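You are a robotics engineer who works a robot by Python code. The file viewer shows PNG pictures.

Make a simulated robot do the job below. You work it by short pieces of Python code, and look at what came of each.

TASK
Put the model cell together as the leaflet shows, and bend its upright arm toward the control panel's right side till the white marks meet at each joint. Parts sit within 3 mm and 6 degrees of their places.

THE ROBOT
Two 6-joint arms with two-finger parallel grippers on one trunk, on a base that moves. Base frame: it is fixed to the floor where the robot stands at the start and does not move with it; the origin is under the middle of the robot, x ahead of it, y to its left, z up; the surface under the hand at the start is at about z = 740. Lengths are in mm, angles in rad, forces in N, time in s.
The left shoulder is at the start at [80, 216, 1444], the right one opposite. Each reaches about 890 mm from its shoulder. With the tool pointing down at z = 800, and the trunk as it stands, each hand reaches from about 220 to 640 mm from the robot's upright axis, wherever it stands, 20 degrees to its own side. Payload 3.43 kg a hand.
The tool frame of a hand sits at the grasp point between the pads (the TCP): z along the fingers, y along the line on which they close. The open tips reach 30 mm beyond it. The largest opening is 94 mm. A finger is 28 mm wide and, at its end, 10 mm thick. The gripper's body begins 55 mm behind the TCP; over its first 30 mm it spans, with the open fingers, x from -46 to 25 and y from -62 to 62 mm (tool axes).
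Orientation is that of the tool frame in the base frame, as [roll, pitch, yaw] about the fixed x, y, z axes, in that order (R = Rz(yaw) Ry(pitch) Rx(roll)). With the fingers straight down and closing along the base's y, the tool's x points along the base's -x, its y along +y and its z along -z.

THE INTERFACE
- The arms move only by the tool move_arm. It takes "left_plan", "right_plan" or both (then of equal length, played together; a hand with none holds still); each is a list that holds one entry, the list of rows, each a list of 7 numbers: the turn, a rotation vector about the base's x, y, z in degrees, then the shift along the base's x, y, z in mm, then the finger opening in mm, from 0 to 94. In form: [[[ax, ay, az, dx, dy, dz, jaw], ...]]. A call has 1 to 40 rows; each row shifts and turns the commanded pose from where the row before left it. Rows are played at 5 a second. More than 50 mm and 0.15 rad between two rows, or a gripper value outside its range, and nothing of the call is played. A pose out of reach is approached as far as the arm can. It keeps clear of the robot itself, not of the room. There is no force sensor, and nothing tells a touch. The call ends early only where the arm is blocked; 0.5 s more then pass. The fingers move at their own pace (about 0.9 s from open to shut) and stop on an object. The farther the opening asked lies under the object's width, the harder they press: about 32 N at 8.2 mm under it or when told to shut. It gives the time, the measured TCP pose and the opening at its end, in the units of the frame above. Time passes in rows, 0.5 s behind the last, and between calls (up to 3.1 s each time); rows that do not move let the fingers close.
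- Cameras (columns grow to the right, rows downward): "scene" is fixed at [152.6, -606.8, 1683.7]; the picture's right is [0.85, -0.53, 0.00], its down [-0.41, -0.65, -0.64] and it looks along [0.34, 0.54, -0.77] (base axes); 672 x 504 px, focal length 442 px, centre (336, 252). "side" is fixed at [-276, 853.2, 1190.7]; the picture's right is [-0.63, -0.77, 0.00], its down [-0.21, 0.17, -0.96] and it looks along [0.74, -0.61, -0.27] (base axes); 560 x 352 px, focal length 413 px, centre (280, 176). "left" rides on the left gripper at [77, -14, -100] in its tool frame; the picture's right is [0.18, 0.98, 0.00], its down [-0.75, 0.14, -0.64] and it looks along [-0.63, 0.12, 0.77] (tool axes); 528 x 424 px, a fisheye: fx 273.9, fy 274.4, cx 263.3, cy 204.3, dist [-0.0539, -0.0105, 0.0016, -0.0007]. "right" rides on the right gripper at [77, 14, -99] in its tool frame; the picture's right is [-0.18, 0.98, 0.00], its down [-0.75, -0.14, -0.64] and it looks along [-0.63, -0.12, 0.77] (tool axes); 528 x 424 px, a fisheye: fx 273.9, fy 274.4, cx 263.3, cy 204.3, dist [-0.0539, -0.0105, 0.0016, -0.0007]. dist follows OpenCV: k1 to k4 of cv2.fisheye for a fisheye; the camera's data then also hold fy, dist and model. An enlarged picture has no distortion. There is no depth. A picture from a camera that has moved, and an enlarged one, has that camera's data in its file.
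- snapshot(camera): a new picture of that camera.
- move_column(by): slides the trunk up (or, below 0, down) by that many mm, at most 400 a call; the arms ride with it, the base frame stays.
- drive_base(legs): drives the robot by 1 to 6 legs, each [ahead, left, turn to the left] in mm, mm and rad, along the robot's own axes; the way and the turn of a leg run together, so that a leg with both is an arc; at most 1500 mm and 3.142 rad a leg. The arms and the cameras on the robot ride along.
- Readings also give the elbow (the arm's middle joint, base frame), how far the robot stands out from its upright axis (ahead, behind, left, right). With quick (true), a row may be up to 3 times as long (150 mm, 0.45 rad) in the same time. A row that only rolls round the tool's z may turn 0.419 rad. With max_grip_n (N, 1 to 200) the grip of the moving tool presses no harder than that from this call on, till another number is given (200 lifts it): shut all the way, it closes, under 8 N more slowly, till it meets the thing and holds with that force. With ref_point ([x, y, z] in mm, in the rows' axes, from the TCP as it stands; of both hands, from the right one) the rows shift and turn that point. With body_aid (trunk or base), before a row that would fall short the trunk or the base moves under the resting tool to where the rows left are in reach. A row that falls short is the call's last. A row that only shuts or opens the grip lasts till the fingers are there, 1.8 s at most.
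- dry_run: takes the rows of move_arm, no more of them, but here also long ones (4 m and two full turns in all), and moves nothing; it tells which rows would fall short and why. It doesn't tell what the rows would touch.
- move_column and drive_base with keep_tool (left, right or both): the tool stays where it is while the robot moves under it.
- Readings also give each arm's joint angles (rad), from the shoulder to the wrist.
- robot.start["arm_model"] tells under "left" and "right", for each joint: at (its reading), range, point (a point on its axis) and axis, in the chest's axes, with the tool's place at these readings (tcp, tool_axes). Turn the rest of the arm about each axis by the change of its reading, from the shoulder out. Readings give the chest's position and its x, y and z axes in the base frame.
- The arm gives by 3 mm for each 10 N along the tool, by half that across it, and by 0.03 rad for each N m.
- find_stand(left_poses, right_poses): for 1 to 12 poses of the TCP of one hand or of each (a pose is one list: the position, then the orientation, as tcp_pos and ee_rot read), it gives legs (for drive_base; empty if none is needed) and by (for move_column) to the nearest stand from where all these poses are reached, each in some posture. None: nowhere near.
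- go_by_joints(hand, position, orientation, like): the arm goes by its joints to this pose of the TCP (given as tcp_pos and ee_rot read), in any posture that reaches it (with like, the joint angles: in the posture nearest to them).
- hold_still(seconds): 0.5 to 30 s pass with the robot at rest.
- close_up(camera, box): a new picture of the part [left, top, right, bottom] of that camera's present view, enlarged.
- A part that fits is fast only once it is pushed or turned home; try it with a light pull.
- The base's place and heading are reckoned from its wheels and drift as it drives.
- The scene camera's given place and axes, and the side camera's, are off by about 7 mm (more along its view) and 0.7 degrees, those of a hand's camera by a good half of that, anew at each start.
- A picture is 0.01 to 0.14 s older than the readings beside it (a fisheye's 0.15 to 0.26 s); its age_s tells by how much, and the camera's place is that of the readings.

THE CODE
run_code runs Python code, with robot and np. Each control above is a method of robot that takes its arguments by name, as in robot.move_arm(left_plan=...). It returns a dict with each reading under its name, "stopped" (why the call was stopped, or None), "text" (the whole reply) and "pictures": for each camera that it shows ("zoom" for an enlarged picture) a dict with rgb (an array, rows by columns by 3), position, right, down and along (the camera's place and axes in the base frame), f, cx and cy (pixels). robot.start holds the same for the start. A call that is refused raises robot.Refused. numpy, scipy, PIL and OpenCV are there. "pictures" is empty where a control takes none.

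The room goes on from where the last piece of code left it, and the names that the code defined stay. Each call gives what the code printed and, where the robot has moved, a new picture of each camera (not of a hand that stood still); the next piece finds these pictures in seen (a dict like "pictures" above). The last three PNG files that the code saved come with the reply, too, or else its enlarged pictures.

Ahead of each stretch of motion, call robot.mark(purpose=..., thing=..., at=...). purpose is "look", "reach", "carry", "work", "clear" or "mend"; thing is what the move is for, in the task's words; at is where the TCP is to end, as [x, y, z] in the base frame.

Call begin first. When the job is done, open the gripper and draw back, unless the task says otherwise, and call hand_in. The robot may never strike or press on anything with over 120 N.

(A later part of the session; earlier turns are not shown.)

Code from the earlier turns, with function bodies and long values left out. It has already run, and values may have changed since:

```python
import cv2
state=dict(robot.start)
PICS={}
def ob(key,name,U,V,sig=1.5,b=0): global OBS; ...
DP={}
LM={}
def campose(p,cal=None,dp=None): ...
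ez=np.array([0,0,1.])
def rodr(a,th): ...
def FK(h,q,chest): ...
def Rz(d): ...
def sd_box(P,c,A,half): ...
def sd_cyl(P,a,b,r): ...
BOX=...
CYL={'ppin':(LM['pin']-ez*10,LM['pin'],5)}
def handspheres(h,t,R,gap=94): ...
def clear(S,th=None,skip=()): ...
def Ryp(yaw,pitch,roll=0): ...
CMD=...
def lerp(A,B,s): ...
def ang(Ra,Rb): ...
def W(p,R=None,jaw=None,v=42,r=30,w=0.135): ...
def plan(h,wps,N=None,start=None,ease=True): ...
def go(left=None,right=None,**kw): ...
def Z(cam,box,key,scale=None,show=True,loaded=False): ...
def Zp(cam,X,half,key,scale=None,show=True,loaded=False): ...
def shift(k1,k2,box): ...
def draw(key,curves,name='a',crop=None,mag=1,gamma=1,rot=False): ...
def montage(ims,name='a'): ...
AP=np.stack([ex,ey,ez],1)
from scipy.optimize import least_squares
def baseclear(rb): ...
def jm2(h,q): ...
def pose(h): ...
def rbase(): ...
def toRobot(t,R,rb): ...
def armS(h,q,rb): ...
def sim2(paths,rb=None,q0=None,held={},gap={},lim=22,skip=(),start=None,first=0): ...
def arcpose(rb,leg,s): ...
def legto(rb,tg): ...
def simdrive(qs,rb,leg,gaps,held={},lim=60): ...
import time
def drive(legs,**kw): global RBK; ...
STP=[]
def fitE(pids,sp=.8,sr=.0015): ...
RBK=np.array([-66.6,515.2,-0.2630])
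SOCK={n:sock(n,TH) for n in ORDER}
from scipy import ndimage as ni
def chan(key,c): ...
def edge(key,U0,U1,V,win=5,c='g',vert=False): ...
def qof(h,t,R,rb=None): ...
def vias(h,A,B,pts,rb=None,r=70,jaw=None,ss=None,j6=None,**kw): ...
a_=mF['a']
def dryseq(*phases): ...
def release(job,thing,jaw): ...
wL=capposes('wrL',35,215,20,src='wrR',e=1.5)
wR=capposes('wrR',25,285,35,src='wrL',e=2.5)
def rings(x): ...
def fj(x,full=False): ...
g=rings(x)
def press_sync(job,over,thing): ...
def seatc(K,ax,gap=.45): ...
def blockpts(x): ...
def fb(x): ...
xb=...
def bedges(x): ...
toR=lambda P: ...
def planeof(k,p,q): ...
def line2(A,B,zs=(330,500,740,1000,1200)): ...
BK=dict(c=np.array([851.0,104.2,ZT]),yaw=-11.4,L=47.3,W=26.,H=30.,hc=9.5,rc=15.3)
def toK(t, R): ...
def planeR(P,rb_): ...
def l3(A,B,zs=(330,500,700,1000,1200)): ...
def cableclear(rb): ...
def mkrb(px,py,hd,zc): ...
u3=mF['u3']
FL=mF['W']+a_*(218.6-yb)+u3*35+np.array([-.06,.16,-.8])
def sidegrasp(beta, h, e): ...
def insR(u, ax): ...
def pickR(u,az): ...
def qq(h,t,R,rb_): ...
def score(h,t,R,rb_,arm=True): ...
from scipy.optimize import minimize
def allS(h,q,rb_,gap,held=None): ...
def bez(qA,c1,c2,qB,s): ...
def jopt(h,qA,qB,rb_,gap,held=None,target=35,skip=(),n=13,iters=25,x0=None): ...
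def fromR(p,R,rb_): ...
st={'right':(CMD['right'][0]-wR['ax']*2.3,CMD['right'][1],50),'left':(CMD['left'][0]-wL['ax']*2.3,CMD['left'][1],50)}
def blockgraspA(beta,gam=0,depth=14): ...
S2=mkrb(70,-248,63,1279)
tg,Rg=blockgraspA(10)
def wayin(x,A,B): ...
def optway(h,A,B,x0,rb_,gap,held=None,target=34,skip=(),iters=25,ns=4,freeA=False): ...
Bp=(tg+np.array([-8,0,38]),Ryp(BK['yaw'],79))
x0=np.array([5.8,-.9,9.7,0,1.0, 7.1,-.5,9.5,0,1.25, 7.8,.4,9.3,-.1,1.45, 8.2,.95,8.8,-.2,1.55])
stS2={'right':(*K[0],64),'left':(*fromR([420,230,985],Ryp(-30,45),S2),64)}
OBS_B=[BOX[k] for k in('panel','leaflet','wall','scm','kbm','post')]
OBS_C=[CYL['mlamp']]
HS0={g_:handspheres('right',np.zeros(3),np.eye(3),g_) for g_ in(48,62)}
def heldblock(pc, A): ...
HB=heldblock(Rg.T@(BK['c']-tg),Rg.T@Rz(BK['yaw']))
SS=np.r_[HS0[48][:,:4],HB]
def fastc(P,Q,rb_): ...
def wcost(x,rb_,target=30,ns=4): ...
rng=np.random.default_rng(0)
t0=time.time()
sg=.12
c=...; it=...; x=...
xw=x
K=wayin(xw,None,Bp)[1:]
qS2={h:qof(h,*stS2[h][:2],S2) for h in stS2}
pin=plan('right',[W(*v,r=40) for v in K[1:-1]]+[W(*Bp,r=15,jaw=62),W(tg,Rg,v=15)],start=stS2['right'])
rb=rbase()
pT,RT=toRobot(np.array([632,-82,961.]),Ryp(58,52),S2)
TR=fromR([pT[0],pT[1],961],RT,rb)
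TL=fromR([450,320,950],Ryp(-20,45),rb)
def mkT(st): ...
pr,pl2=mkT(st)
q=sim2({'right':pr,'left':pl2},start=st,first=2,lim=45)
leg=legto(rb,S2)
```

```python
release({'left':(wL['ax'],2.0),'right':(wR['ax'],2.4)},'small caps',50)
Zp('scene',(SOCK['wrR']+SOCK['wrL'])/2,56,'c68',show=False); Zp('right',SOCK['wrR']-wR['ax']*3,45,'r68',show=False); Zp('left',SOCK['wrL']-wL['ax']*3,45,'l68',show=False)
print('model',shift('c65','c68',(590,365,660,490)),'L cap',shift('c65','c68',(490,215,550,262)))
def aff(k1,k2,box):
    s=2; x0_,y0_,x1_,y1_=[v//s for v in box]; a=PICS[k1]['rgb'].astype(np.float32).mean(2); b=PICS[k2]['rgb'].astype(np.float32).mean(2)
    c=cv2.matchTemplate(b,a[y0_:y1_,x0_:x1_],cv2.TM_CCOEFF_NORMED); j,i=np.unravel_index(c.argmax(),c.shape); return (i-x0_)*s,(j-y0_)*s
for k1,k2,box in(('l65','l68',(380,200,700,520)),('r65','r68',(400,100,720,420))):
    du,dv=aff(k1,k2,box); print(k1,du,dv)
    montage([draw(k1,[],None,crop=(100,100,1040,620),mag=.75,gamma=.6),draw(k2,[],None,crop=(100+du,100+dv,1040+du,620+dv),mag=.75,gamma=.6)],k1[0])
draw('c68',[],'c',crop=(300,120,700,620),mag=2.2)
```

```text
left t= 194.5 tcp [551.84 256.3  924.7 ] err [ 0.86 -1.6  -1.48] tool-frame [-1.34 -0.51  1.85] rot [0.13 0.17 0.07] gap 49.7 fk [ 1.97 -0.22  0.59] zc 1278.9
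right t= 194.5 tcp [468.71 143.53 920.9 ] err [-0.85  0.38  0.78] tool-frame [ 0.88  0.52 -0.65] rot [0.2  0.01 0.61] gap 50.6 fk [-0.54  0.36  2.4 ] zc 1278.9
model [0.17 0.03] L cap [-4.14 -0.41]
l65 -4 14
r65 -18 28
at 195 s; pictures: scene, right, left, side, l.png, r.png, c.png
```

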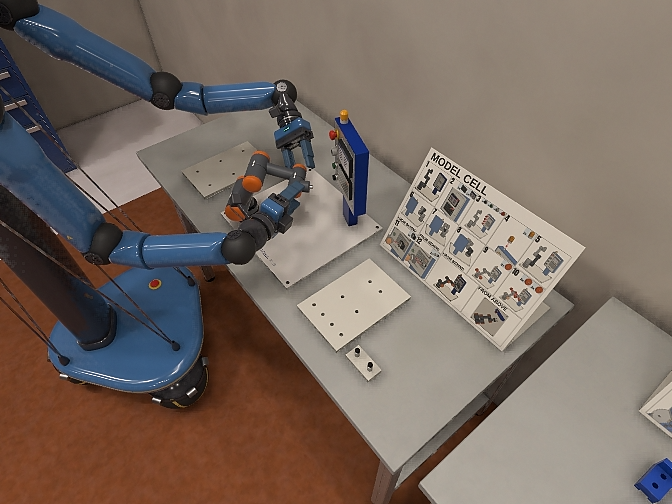

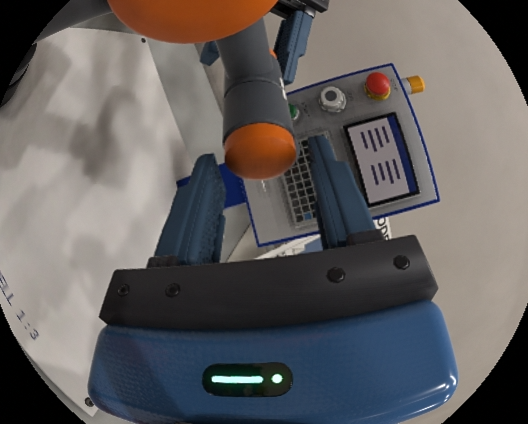

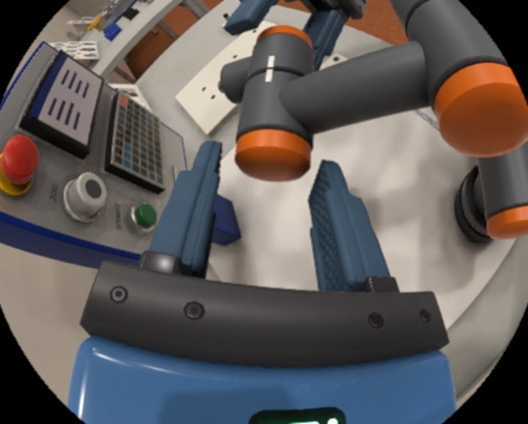

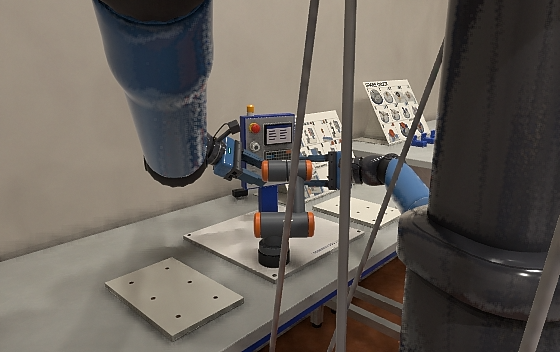

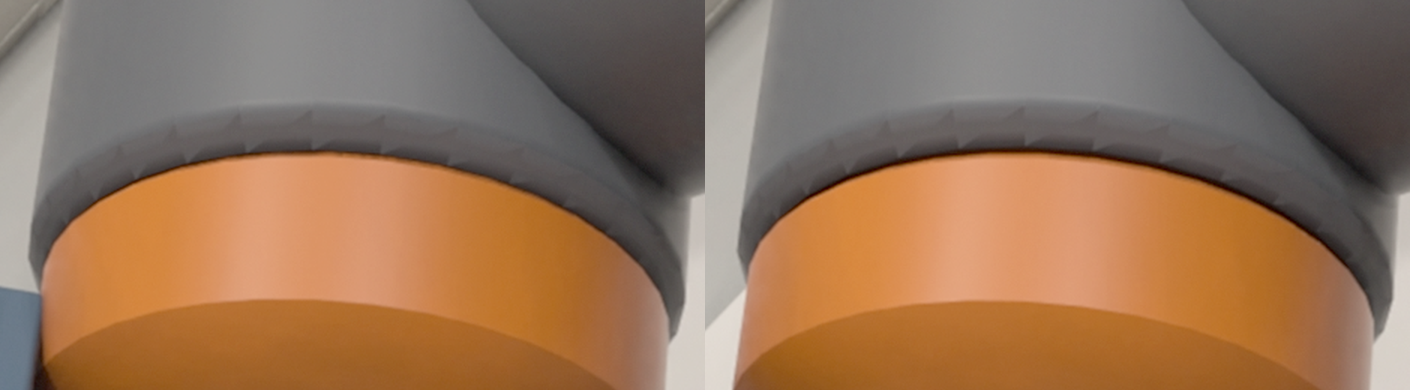

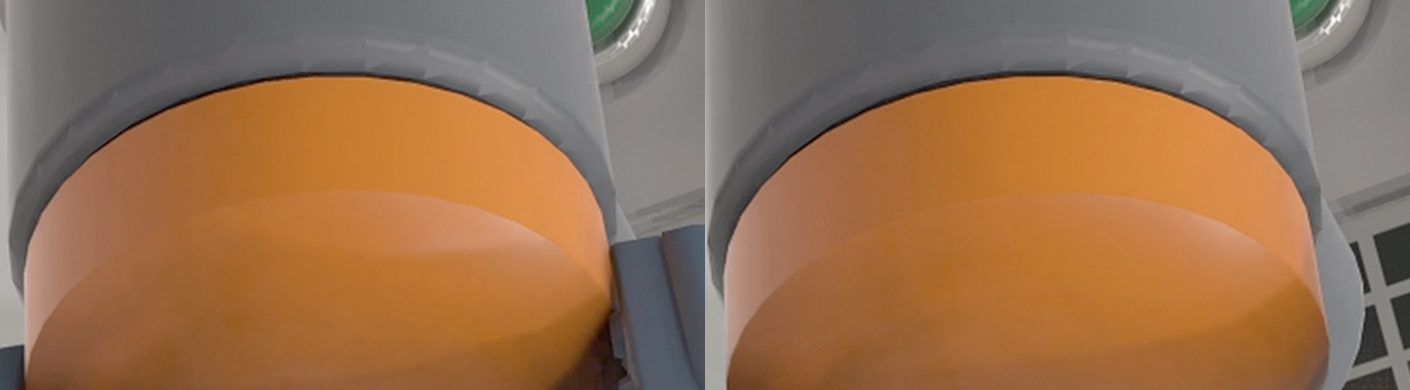

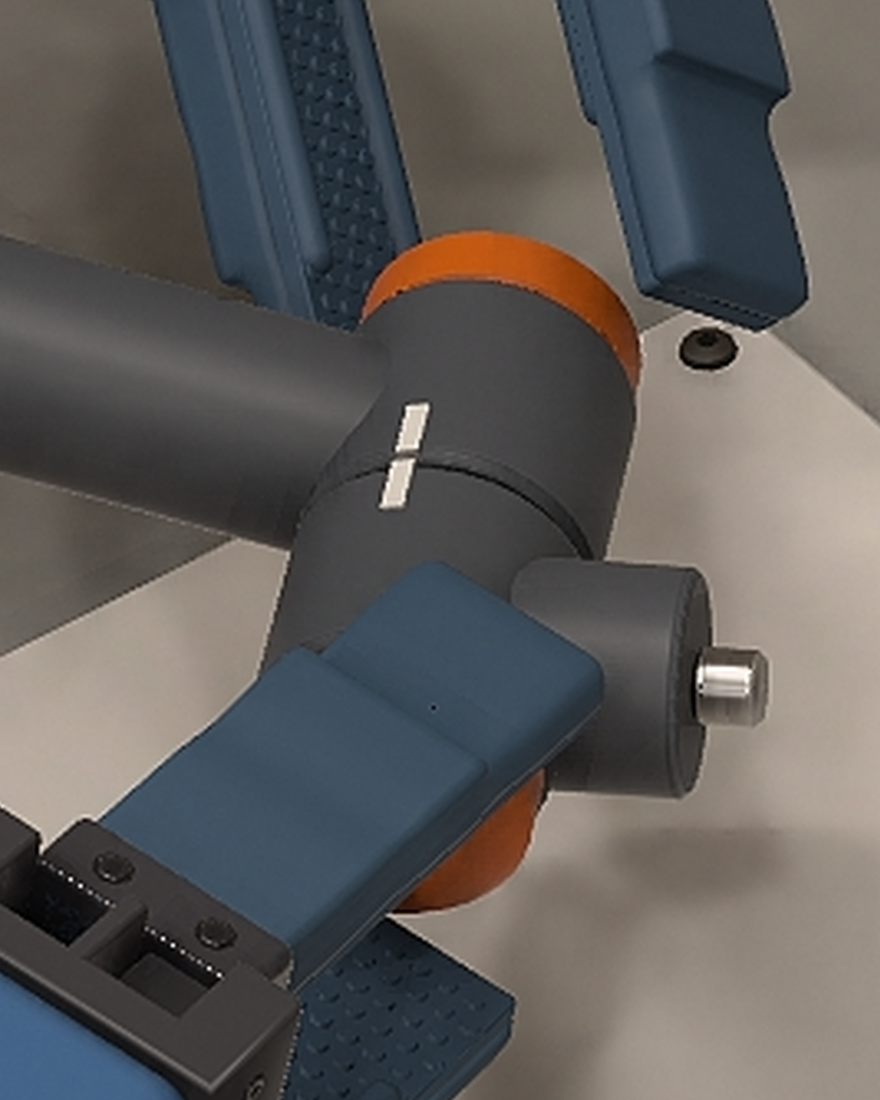

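```python
def warpto(k1,k2,mask,init):
    a=PICS[k1]['rgb'].astype(np.float32).mean(2); b=PICS[k2]['rgb'].astype(np.float32).mean(2); hp=lambda x: cv2.GaussianBlur(x,(0,0),.8)-cv2.GaussianBlur(x,(0,0),5)
    M=np.array([[1,0,init[0]/2],[0,1,init[1]/2]],np.float32); ys,xs=np.where(mask); A=hp(a); B_=hp(b)
    def f(x): return ni.map_coordinates(B_,[ys+x[1]+x[2]*(ys-264)+x[3]*(xs-264),xs+x[0]+x[2]*(xs-264)-x[3]*(ys-264)],order=1)-A[ys,xs]
    s=least_squares(f,[init[0]/2,init[1]/2,0,0],x_scale=[1,1,.003,.003],loss='soft_l1',f_scale=1); return s.x
def ptmap(x,U,V): xs,ys=U/2,V/2; return 2*(xs+x[0]+x[2]*(xs-264)-x[3]*(ys-264)),2*(ys+x[1]+x[2]*(ys-264)+x[3]*(xs-264))
for k1,k2,init,cols in(('l65','l68',(-4,14),[(230,365,545),(330,324,513),(430,308,500),(530,305,499),(630,313,510),(730,334,535),(830,371,573),(920,422,627)]),('r65','r68',(-18,28),[(230,303,468),(330,246,402),(430,215,370),(530,201,354),(630,205,356),(730,230,376),(830,295,427)])):
    o=chan(k1,'o'); g_=(ni.minimum_filter(-o,9)>-25); yy,xx=np.mgrid[:528,:528]; near=ni.binary_dilation(o>60,iterations=45)&g_&(yy<235)&(xx>70)&(xx<(505 if k1[0]=='l' else 452))
    x=warpto(k1,k2,near,init); print(k1,x.round(4)); out=[]
    for U,V1,V2 in cols:
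        e1=edge(k1,U-6,U+6,V1,9,'o'); U2,Vp=ptmap(x,U,e1); e2=edge(k2,U2-6,U2+6,Vp,9,'o')
        t1=edge(k1,U-6,U+6,V2,9); U2,Vq=ptmap(x,U,t1); t2=edge(k2,U2-6,U2+6,Vq,9); out.append((U,round(e2-Vp,1),round(t2-Vq,1)))
    print(out)
for k in('c65','c68'): print(k,[round(edge(k,U-4,U+4,V,4,'o'),2) for U,V in((500,229),(520,226),(540,229))],[round(edge(k,U-4,U+4,V,4,'o'),2) for U,V in((505,247),(525,248),(545,254))])
```

```text
l65 [0.59 4.25 0.   0.01]
[(230, np.float64(4.2), np.float64(5.8)), (330, np.float64(4.8), np.float64(6.9)), (430, np.float64(5.3), np.float64(7.4)), (530, np.float64(5.6), np.float64(7.0)), (630, np.float64(6.1), np.float64(7.2)), (730, np.float64(6.0), np.float64(7.1)), (830, np.float64(6.6), np.float64(5.8)), (920, np.float64(6.4), np.float64(5.2))]
r65 [-10.53  15.71   0.01  -0.01]
[(230, np.float64(0.7), np.float64(-3.6)), (330, np.float64(0.7), np.float64(0.6)), (430, np.float64(1.1), np.float64(2.2)), (530, np.float64(0.7), np.float64(3.3)), (630, np.float64(0.6), np.float64(2.0)), (730, np.float64(0.3), np.float64(1.3)), (830, np.float64(-1.8), np.float64(-8.4))]
c65 [np.float64(229.04), np.float64(226.87), np.float64(229.97)] [np.float64(246.7), np.float64(247.51), np.float64(253.05)]
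c68 [np.float64(228.03), np.float64(225.55), np.float64(228.54)] [np.float64(246.35), np.float64(247.24), np.float64(252.78)]
at 195 s; pictures: none, as the robot has not moved
```

```python
pr,pl2=mkT(CMD); sim2({'right':pr,'left':pl2},first=2,lim=40)
robot.mark(purpose='clear',thing='small caps',at=TR[0].tolist())
go(right=pr,left=pl2)
Zp('scene',(SOCK['wrR']+SOCK['wrL'])/2,56,'c69',show=False)
for k in('c68','c69'): print(k,[round(edge(k,U-4,U+4,V,4,'o'),2) for U,V in((500,228),(520,226),(540,229))],[round(edge(k,U-4,U+4,V,4,'o'),2) for U,V in((505,247),(525,248),(545,254))])
draw('c69',seatc(g['KL'],wL['ax'])+seatc(g['KR'],wR['ax']),'c',crop=(300,120,700,620),mag=2.2)
rb=rbase(); leg=legto(rb,S2); print(leg); simdrive({h:np.array(state[h+'_joint angles']) for h in CMD},rb,leg,{'left':50,'right':50},lim=110)
```

```text
right: rows 17 ikerr 0.0 jm 0.08 dq 0.09 |j6| 1.18 q [ 0.79 -0.09  2.48  0.43 -1.83 -0.47] | wr:37(finger)
left: rows 19 ikerr 0.0 jm 0.22 dq 0.15 |j6| 1.43 q [ 0.58 -0.06  2.34  0.61 -1.71 -0.66] | 
   arms apart (102, 0)
left t= 198.8 tcp [452.78 709.48 949.1 ] err [ 0.58 -1.3  -0.9 ] tool-frame [-0.23 -0.74  1.5 ] rot [ 0.1   0.1  -0.06] gap 49.7 fk [-0.74 -0.58  0.1 ] zc 1278.9
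right t= 198.8 tcp [196.87  31.25 962.6 ] err [-1.19  0.61  1.6 ] tool-frame [ 0.06  0.17 -2.08] rot [ 0.41  0.66 -0.12] gap 50.6 fk [-0.41  0.18  1.27] zc 1278.9
c68 [np.float64(228.03), np.float64(225.55), np.float64(228.54)] [np.float64(246.35), np.float64(247.24), np.float64(252.78)]
c69 [np.float64(228.15), np.float64(225.3), np.float64(228.59)] [np.float64(246.38), np.float64(247.02), np.float64(252.7)]
[-168.44051267583242, -817.8246021841481, 1.3593254524161293]
left end [ 20.76 308.39 950.1 ] 
right end [631.74 -82.37 962.27] f1:106(upper) f2:107(upper) panel:107(finger)
base clear 51
at 199 s; pictures: scene, right, left, side, c.png
```

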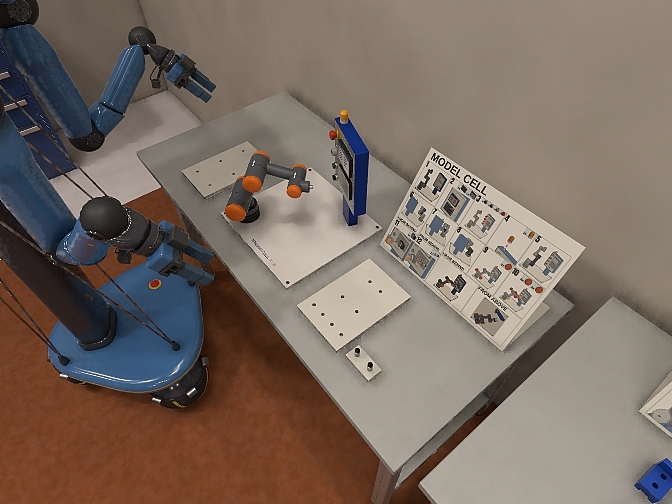

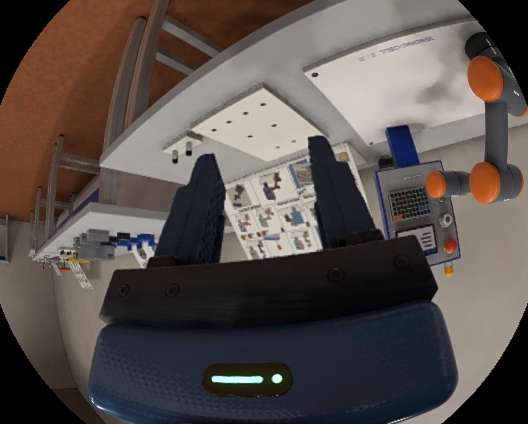

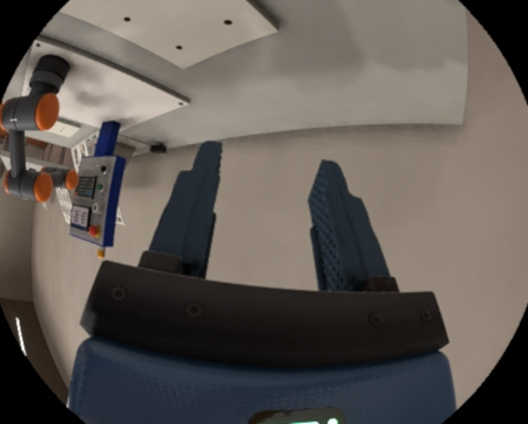

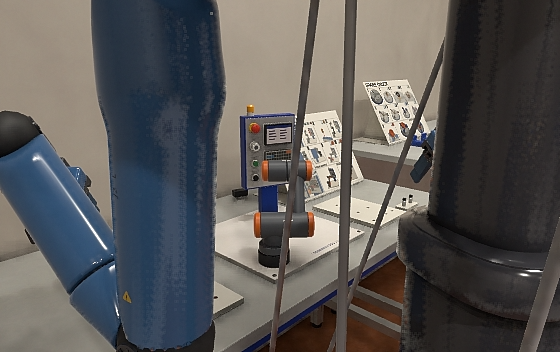

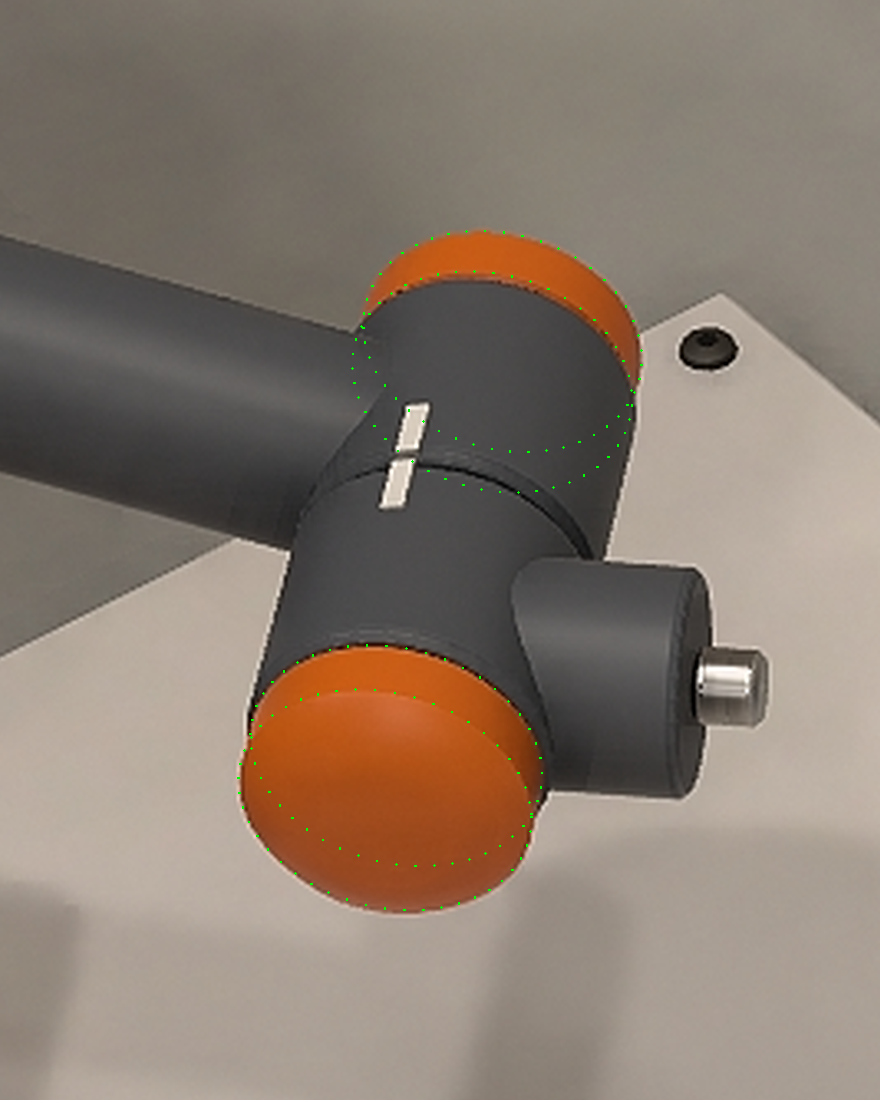

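```python
Z('left',[80,70,200,190],'l70',show=False)
draw('l70',bedges(xb)+[LM[n][None] for n in('scr_FL','FP_BL','FP_TL')],'a',gamma=.7)
robot.mark(purpose='reach',thing='gripper block',at=[632,-82,961])
r=drive([leg]); STP.clear(); print(r['stopped'],state['stands out'])
```

```text
reckoned [94.5, -241.9, 1.112] chest [92.0, -241.1, 1278.2] heading by chest 1.1166300741742 63.978190527561715
left t= 204.1 tcp [  3.48 305.32 949.2 ] err [-3.26  0.32 -0.1 ] tool-frame [ 1.57  2.5  -1.43] rot [-0.04  0.07  0.08] gap 49.7 fk [ 0.72 -0.25  0.83] zc 1278.2
right t= 204.1 tcp [621.4  -71.08 961.9 ] err [-4.81  2.65  1.6 ] tool-frame [-0.83  5.49 -1.38] rot [-0.45  0.62 -0.04] gap 50.6 fk [-0.11 -0.35  1.51] zc 1278.2
None [491.0, 376.0, 425.0, 450.0]
at 204 s; pictures: scene, right, left, side, a.png
```

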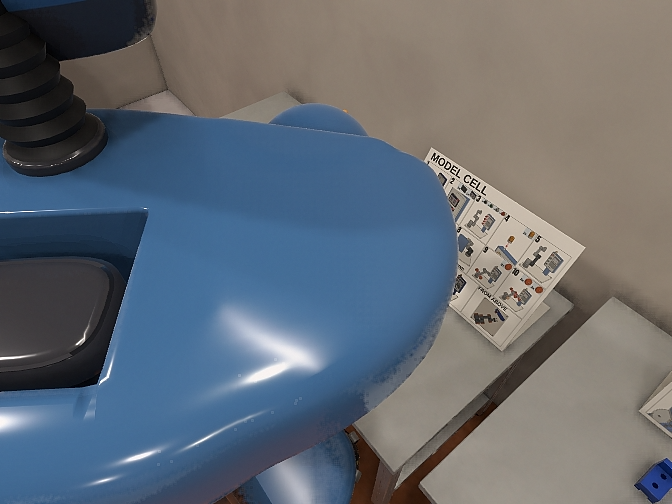

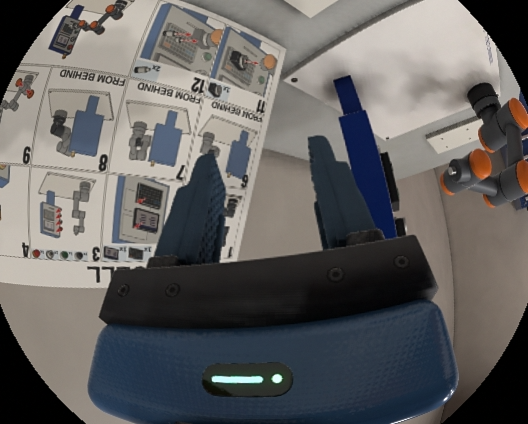

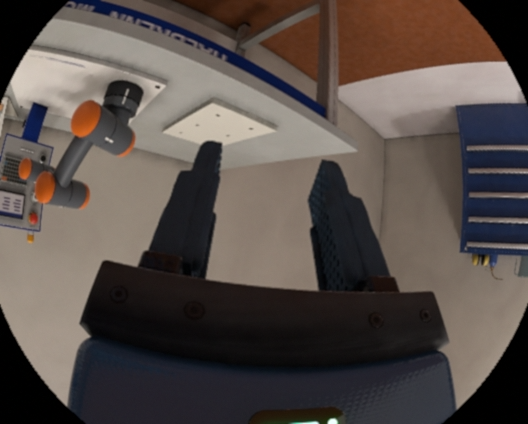

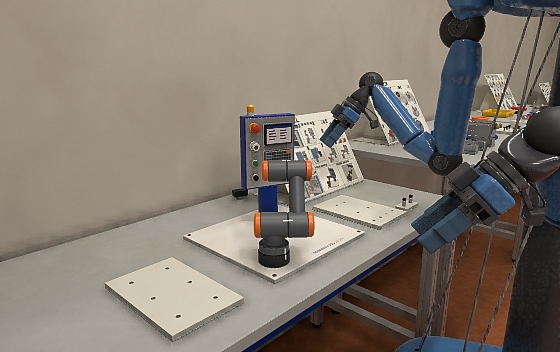

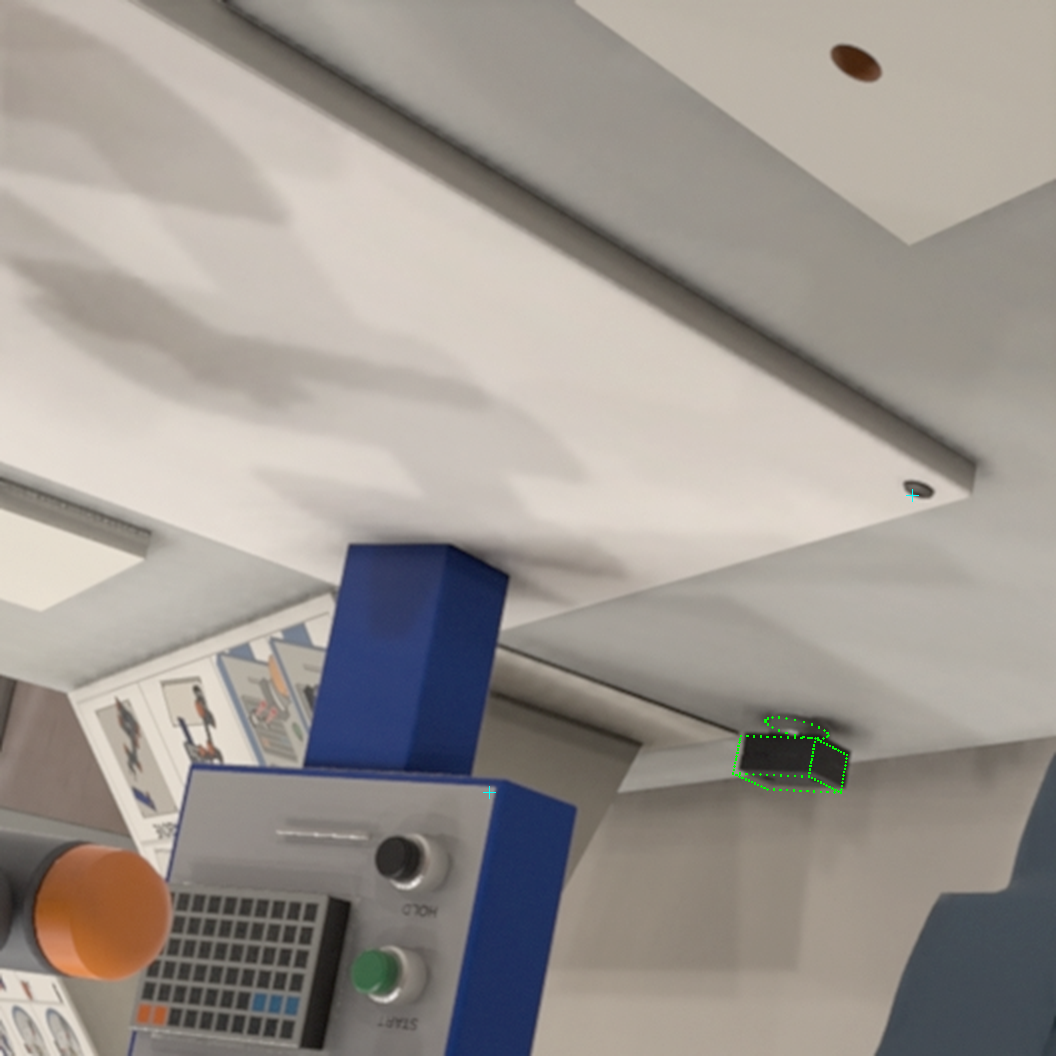

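```python
def fitRBK():
    global RBK
    rb=rbase(); rel={h:toRobot(CMD[h][0],CMD[h][1],rb) for h in CMD}; P={h:FK(h,state[h+'_joint angles'],np.zeros(3))[0] for h in CMD}; A=np.array(state['chest axes']); hd=np.arctan2(A[0][1],A[0][0]); rx=state['robot x, y, heading']
    def f(x): return np.r_[np.concatenate([((rodr(ez,x[2])@P[h])[:2]+x[:2]-state[h+'_tcp_pos'][:2])/.9 for h in P]),(x[:2]-rx[:2])/1.2,(x[:2]-state['chest position'][:2])/1.2,(x[2]-hd)/.002,(x[2]-rx[2])/.003]
    RBK=least_squares(f,RBK,x_scale=[1,1,.003]).x; rb=rbase(); Rb=rodr(ez,rb[2])
    for h in CMD: CMD[h][0]=Rb@rel[h][0]+[rb[0],rb[1],rb[3]]; CMD[h][1]=Rb@rel[h][1]
    print('RBK',RBK,{h:(pose(h)[0]-CMD[h][0]).round(1) for h in CMD})
fitRBK()
Z('right',[260,30,420,190],'r71',show=False); Z('right',[380,60,528,210],'r71b',show=False); Z('left',[90,50,290,170],'l71',show=False)
L1=[LM[n][None] for n in LM if n.startswith(('CT_','scr_','FP_','T1_'))]+[(FL+u3*8.2)[None]]
def boxedges(b):
    c,A,hf=b; out=[]
    for i in range(3):
        for s1 in(1,-1):
            for s2 in(1,-1):
                v=np.zeros(3); v[(i+1)%3]=s1; v[(i+2)%3]=s2; e=np.eye(3)[i]; out.append(np.linspace(c+A@((v-e)*hf),c+A@((v+e)*hf),25))
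    return out
def frontonly(key,cv):
    pos,A=campose(PICS[key],None,DP); return [C[(C-pos)@A[:,2]>20] for C in cv if ((C-pos)@A[:,2]>20).sum()>(0 if len(C)==1 else 1)]
draw('r71',frontonly('r71',L1+boxedges(BOX['panel'])+boxedges(BOX['leaflet'])),'a',gamma=.8); draw('r71b',frontonly('r71b',L1),'b',gamma=.8); draw('l71',frontonly('l71',L1),'c',gamma=.8)
```

```text
RBK [  91.68 -240.85    1.12] {'left': array([ 0.5, -0.6, -0.1]), 'right': array([-1.7,  0.7,  1.6])}
at 204 s; pictures: a.png, b.png, c.png
```

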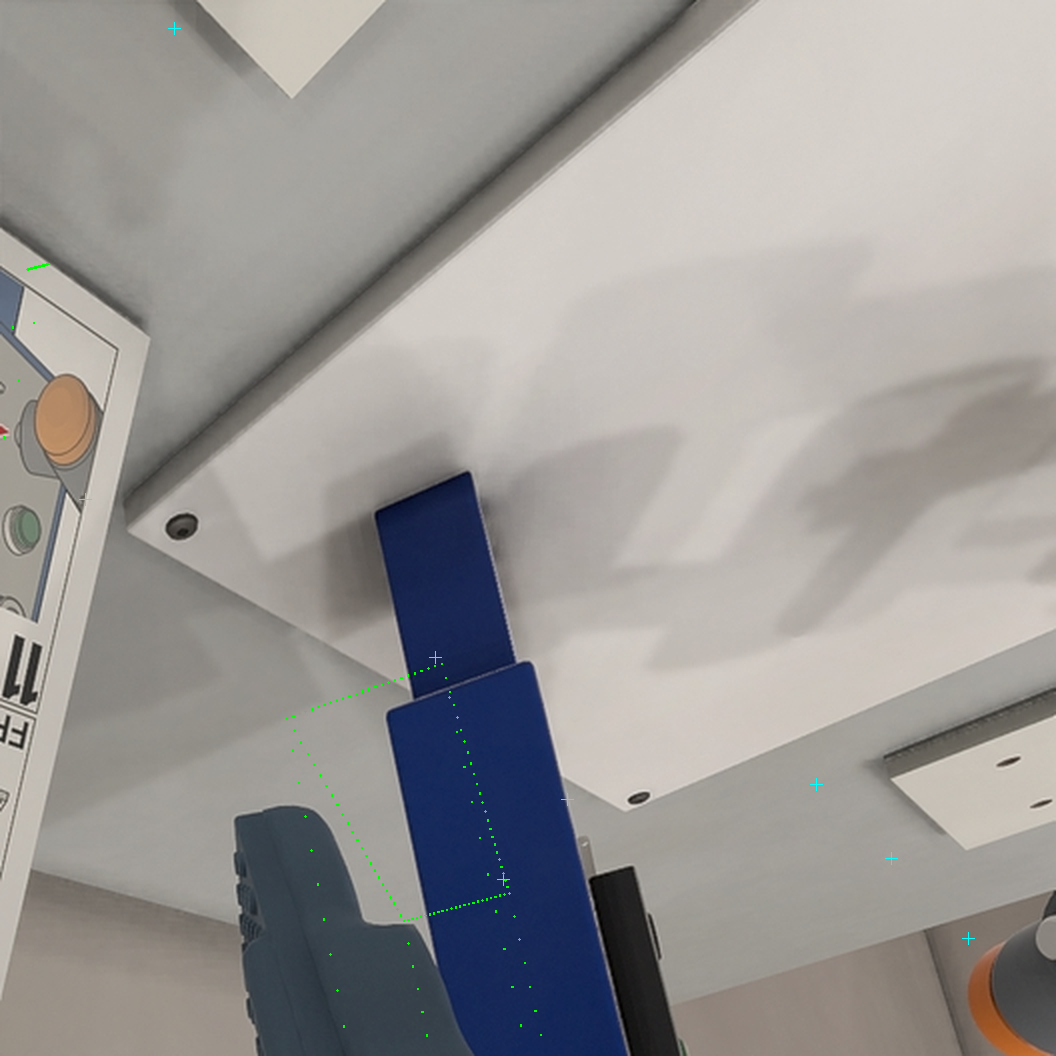

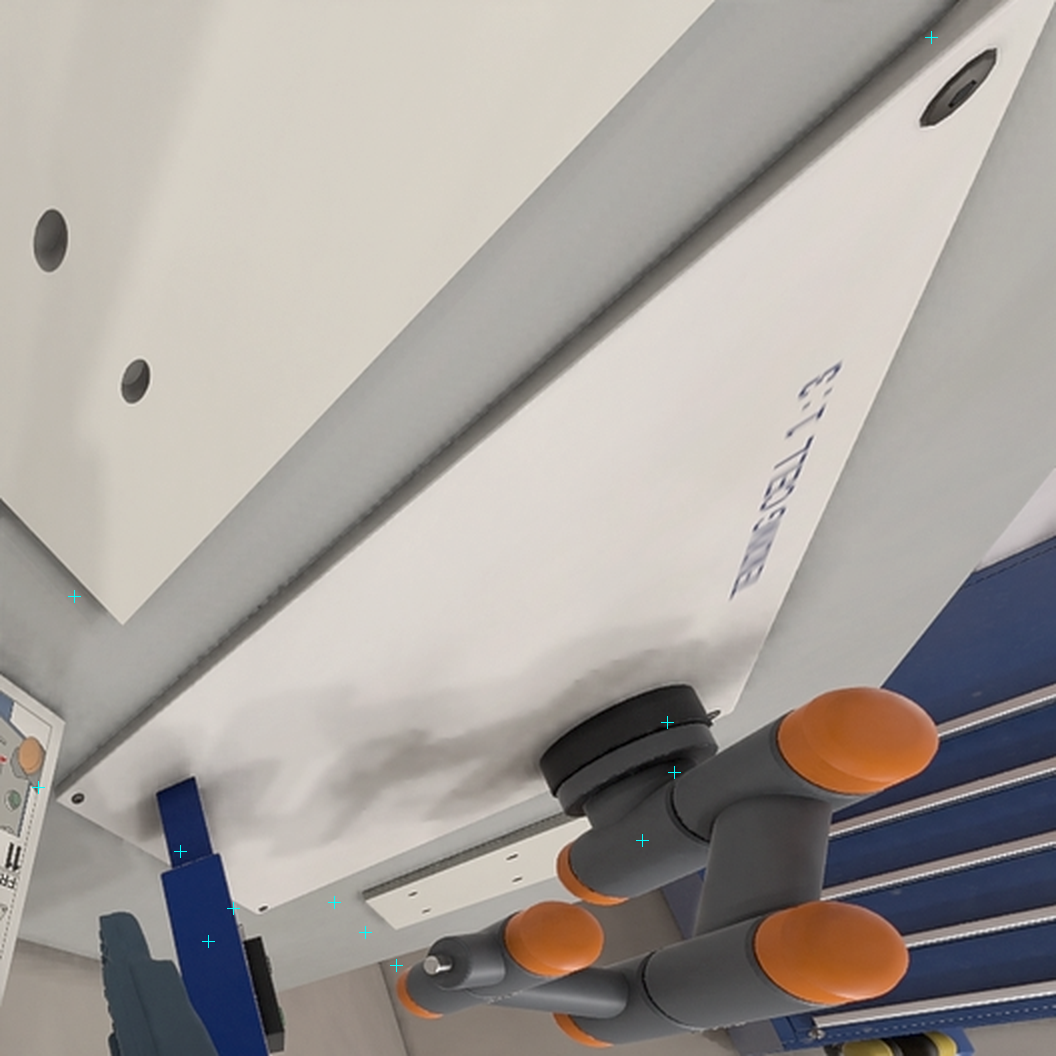

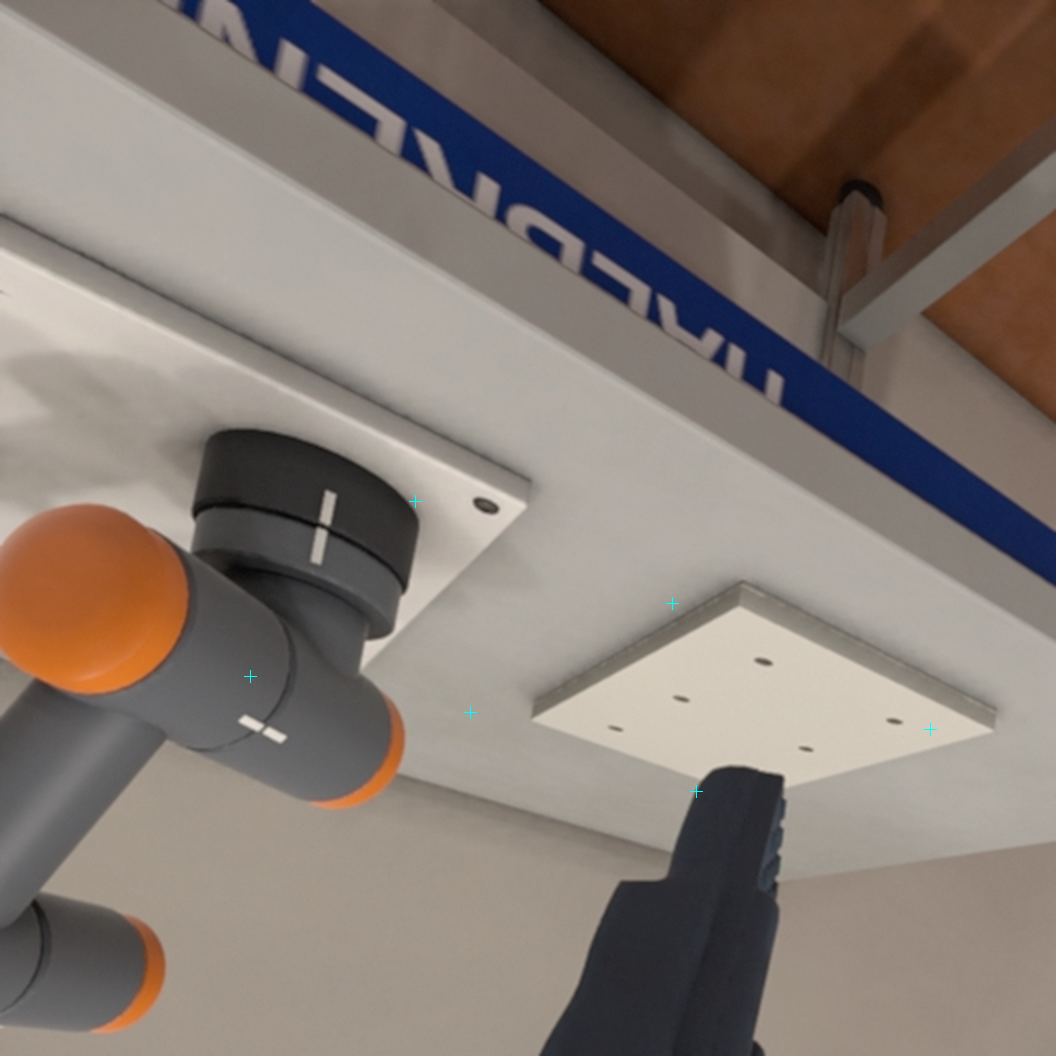

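```python
for k,l in dict(r71=[('T1_FL',292,98),('scr_FR',182,526),('scr_FL',639,798),('CT_FR',890,777),('CT_FL',967,849)],r71b=[('scr_NR',959,88),('T1_FL',123,625),('scr_FR',78,798),('scr_FL',263,909)],l71=[('scr_NL',486,506),('CT_NR',740,604),('CT_NL',995,729),('CT_FR',532,718)]).items():
    for n,u,v in l: ob(k,n,u,v,2.5 if (k,n)==('r71b','scr_NR') else 1.8)
pids=[PICS['r71']['pid'],PICS['l71']['pid']]; fitE(pids); fitE(pids)
rb=rbase(); print('true stand',np.round(rb[:2],1),np.degrees(rb[2]),'plate',(np.r_[rb[:2],0]@AP).round(),'planned',np.round(S2[:2],1),np.degrees(S2[2]),baseclear(rb),cableclear(rb))
print([(b,round(score('right',*blockgraspA(b),rb)[0],2),score('right',*blockgraspA(b),rb)[1]) for b in(8,10,12,14)])
Z('right',[200,20,420,240],'r71c',show=False)
draw('r71c',frontonly('r71c',L1+boxedges(BOX['panel'])+boxedges(BOX['leaflet'])+boxedges(BOX['post'])),'a',gamma=.8)
Zp('side',np.array([720,50,900]),75,'s71',show=False); draw('s71',boxedges(BOX['panel'])+boxedges(BOX['leaflet']),'b')
```

```text
E [ 26.94 -16.9 ] -1.9239955566708646 sd [0.94 0.75] 0.0889204003729669
right33 [-0.09 -0.13 -0.29] [-0.01  0.03  0.02]
left32 [0.12 0.09 0.44] [ 0.03 -0.04 -0.  ]
[('r71', 'T1_FL', [-0.4, -0.6]), ('r71', 'scr_FR', [0.0, 0.1]), ('r71', 'scr_FL', [0.2, -0.5]), ('r71', 'CT_FR', [1.0, 1.0]), ('r71', 'CT_FL', [-0.0, -0.7]), ('r71b', 'scr_NR', [0.7, 2.1]), ('r71b', 'T1_FL', [-0.8, -0.5]), ('r71b', 'scr_FR', [-0.2, 0.2]), ('r71b', 'scr_FL', [0.0, -0.8]), ('l71', 'scr_NL', [0.4, -0.7]), ('l71', 'CT_NR', [-0.5, 0.8]), ('l71', 'CT_NL', [-0.1, 0.5]), ('l71', 'CT_FR', [-0.2, 0.8])]
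E [ 27.   -16.91] -1.9292762898381883 sd [0.94 0.75] 0.08939721092831088
right33 [-0.11 -0.1  -0.29] [-0.01  0.03  0.02]
left32 [0.11 0.1  0.43] [ 0.03 -0.04 -0.  ]
[('r71', 'T1_FL', [-0.4, -0.6]), ('r71', 'scr_FR', [0.1, 0.1]), ('r71', 'scr_FL', [0.2, -0.5]), ('r71', 'CT_FR', [1.1, 1.0]), ('r71', 'CT_FL', [-0.0, -0.7]), ('r71b', 'scr_NR', [0.6, 2.1]), ('r71b', 'T1_FL', [-0.8, -0.5]), ('r71b', 'scr_FR', [-0.2, 0.2]), ('r71b', 'scr_FL', [0.0, -0.8]), ('l71', 'scr_NL', [0.4, -0.7]), ('l71', 'CT_NR', [-0.4, 0.7]), ('l71', 'CT_NL', [-0.1, 0.5]), ('l71', 'CT_FR', [-0.1, 0.8])]
true stand [  97.3 -246. ] 62.150405119354154 plate [  65. -256.    0.] planned [ 101.2 -237. ] 63.0 57.04949977588652 30.256956366942006
[(8, -9, None), (10, -9, None), (12, np.float64(0.18), array([ 0.4 ,  0.95,  0.  ,  0.4 , -0.17, -1.22,  0.93])), (14, np.float64(0.14), array([ 0.39,  0.89,  0.  ,  0.5 , -0.2 , -1.25,  0.94]))]
at 204 s; pictures: a.png, b.png
```

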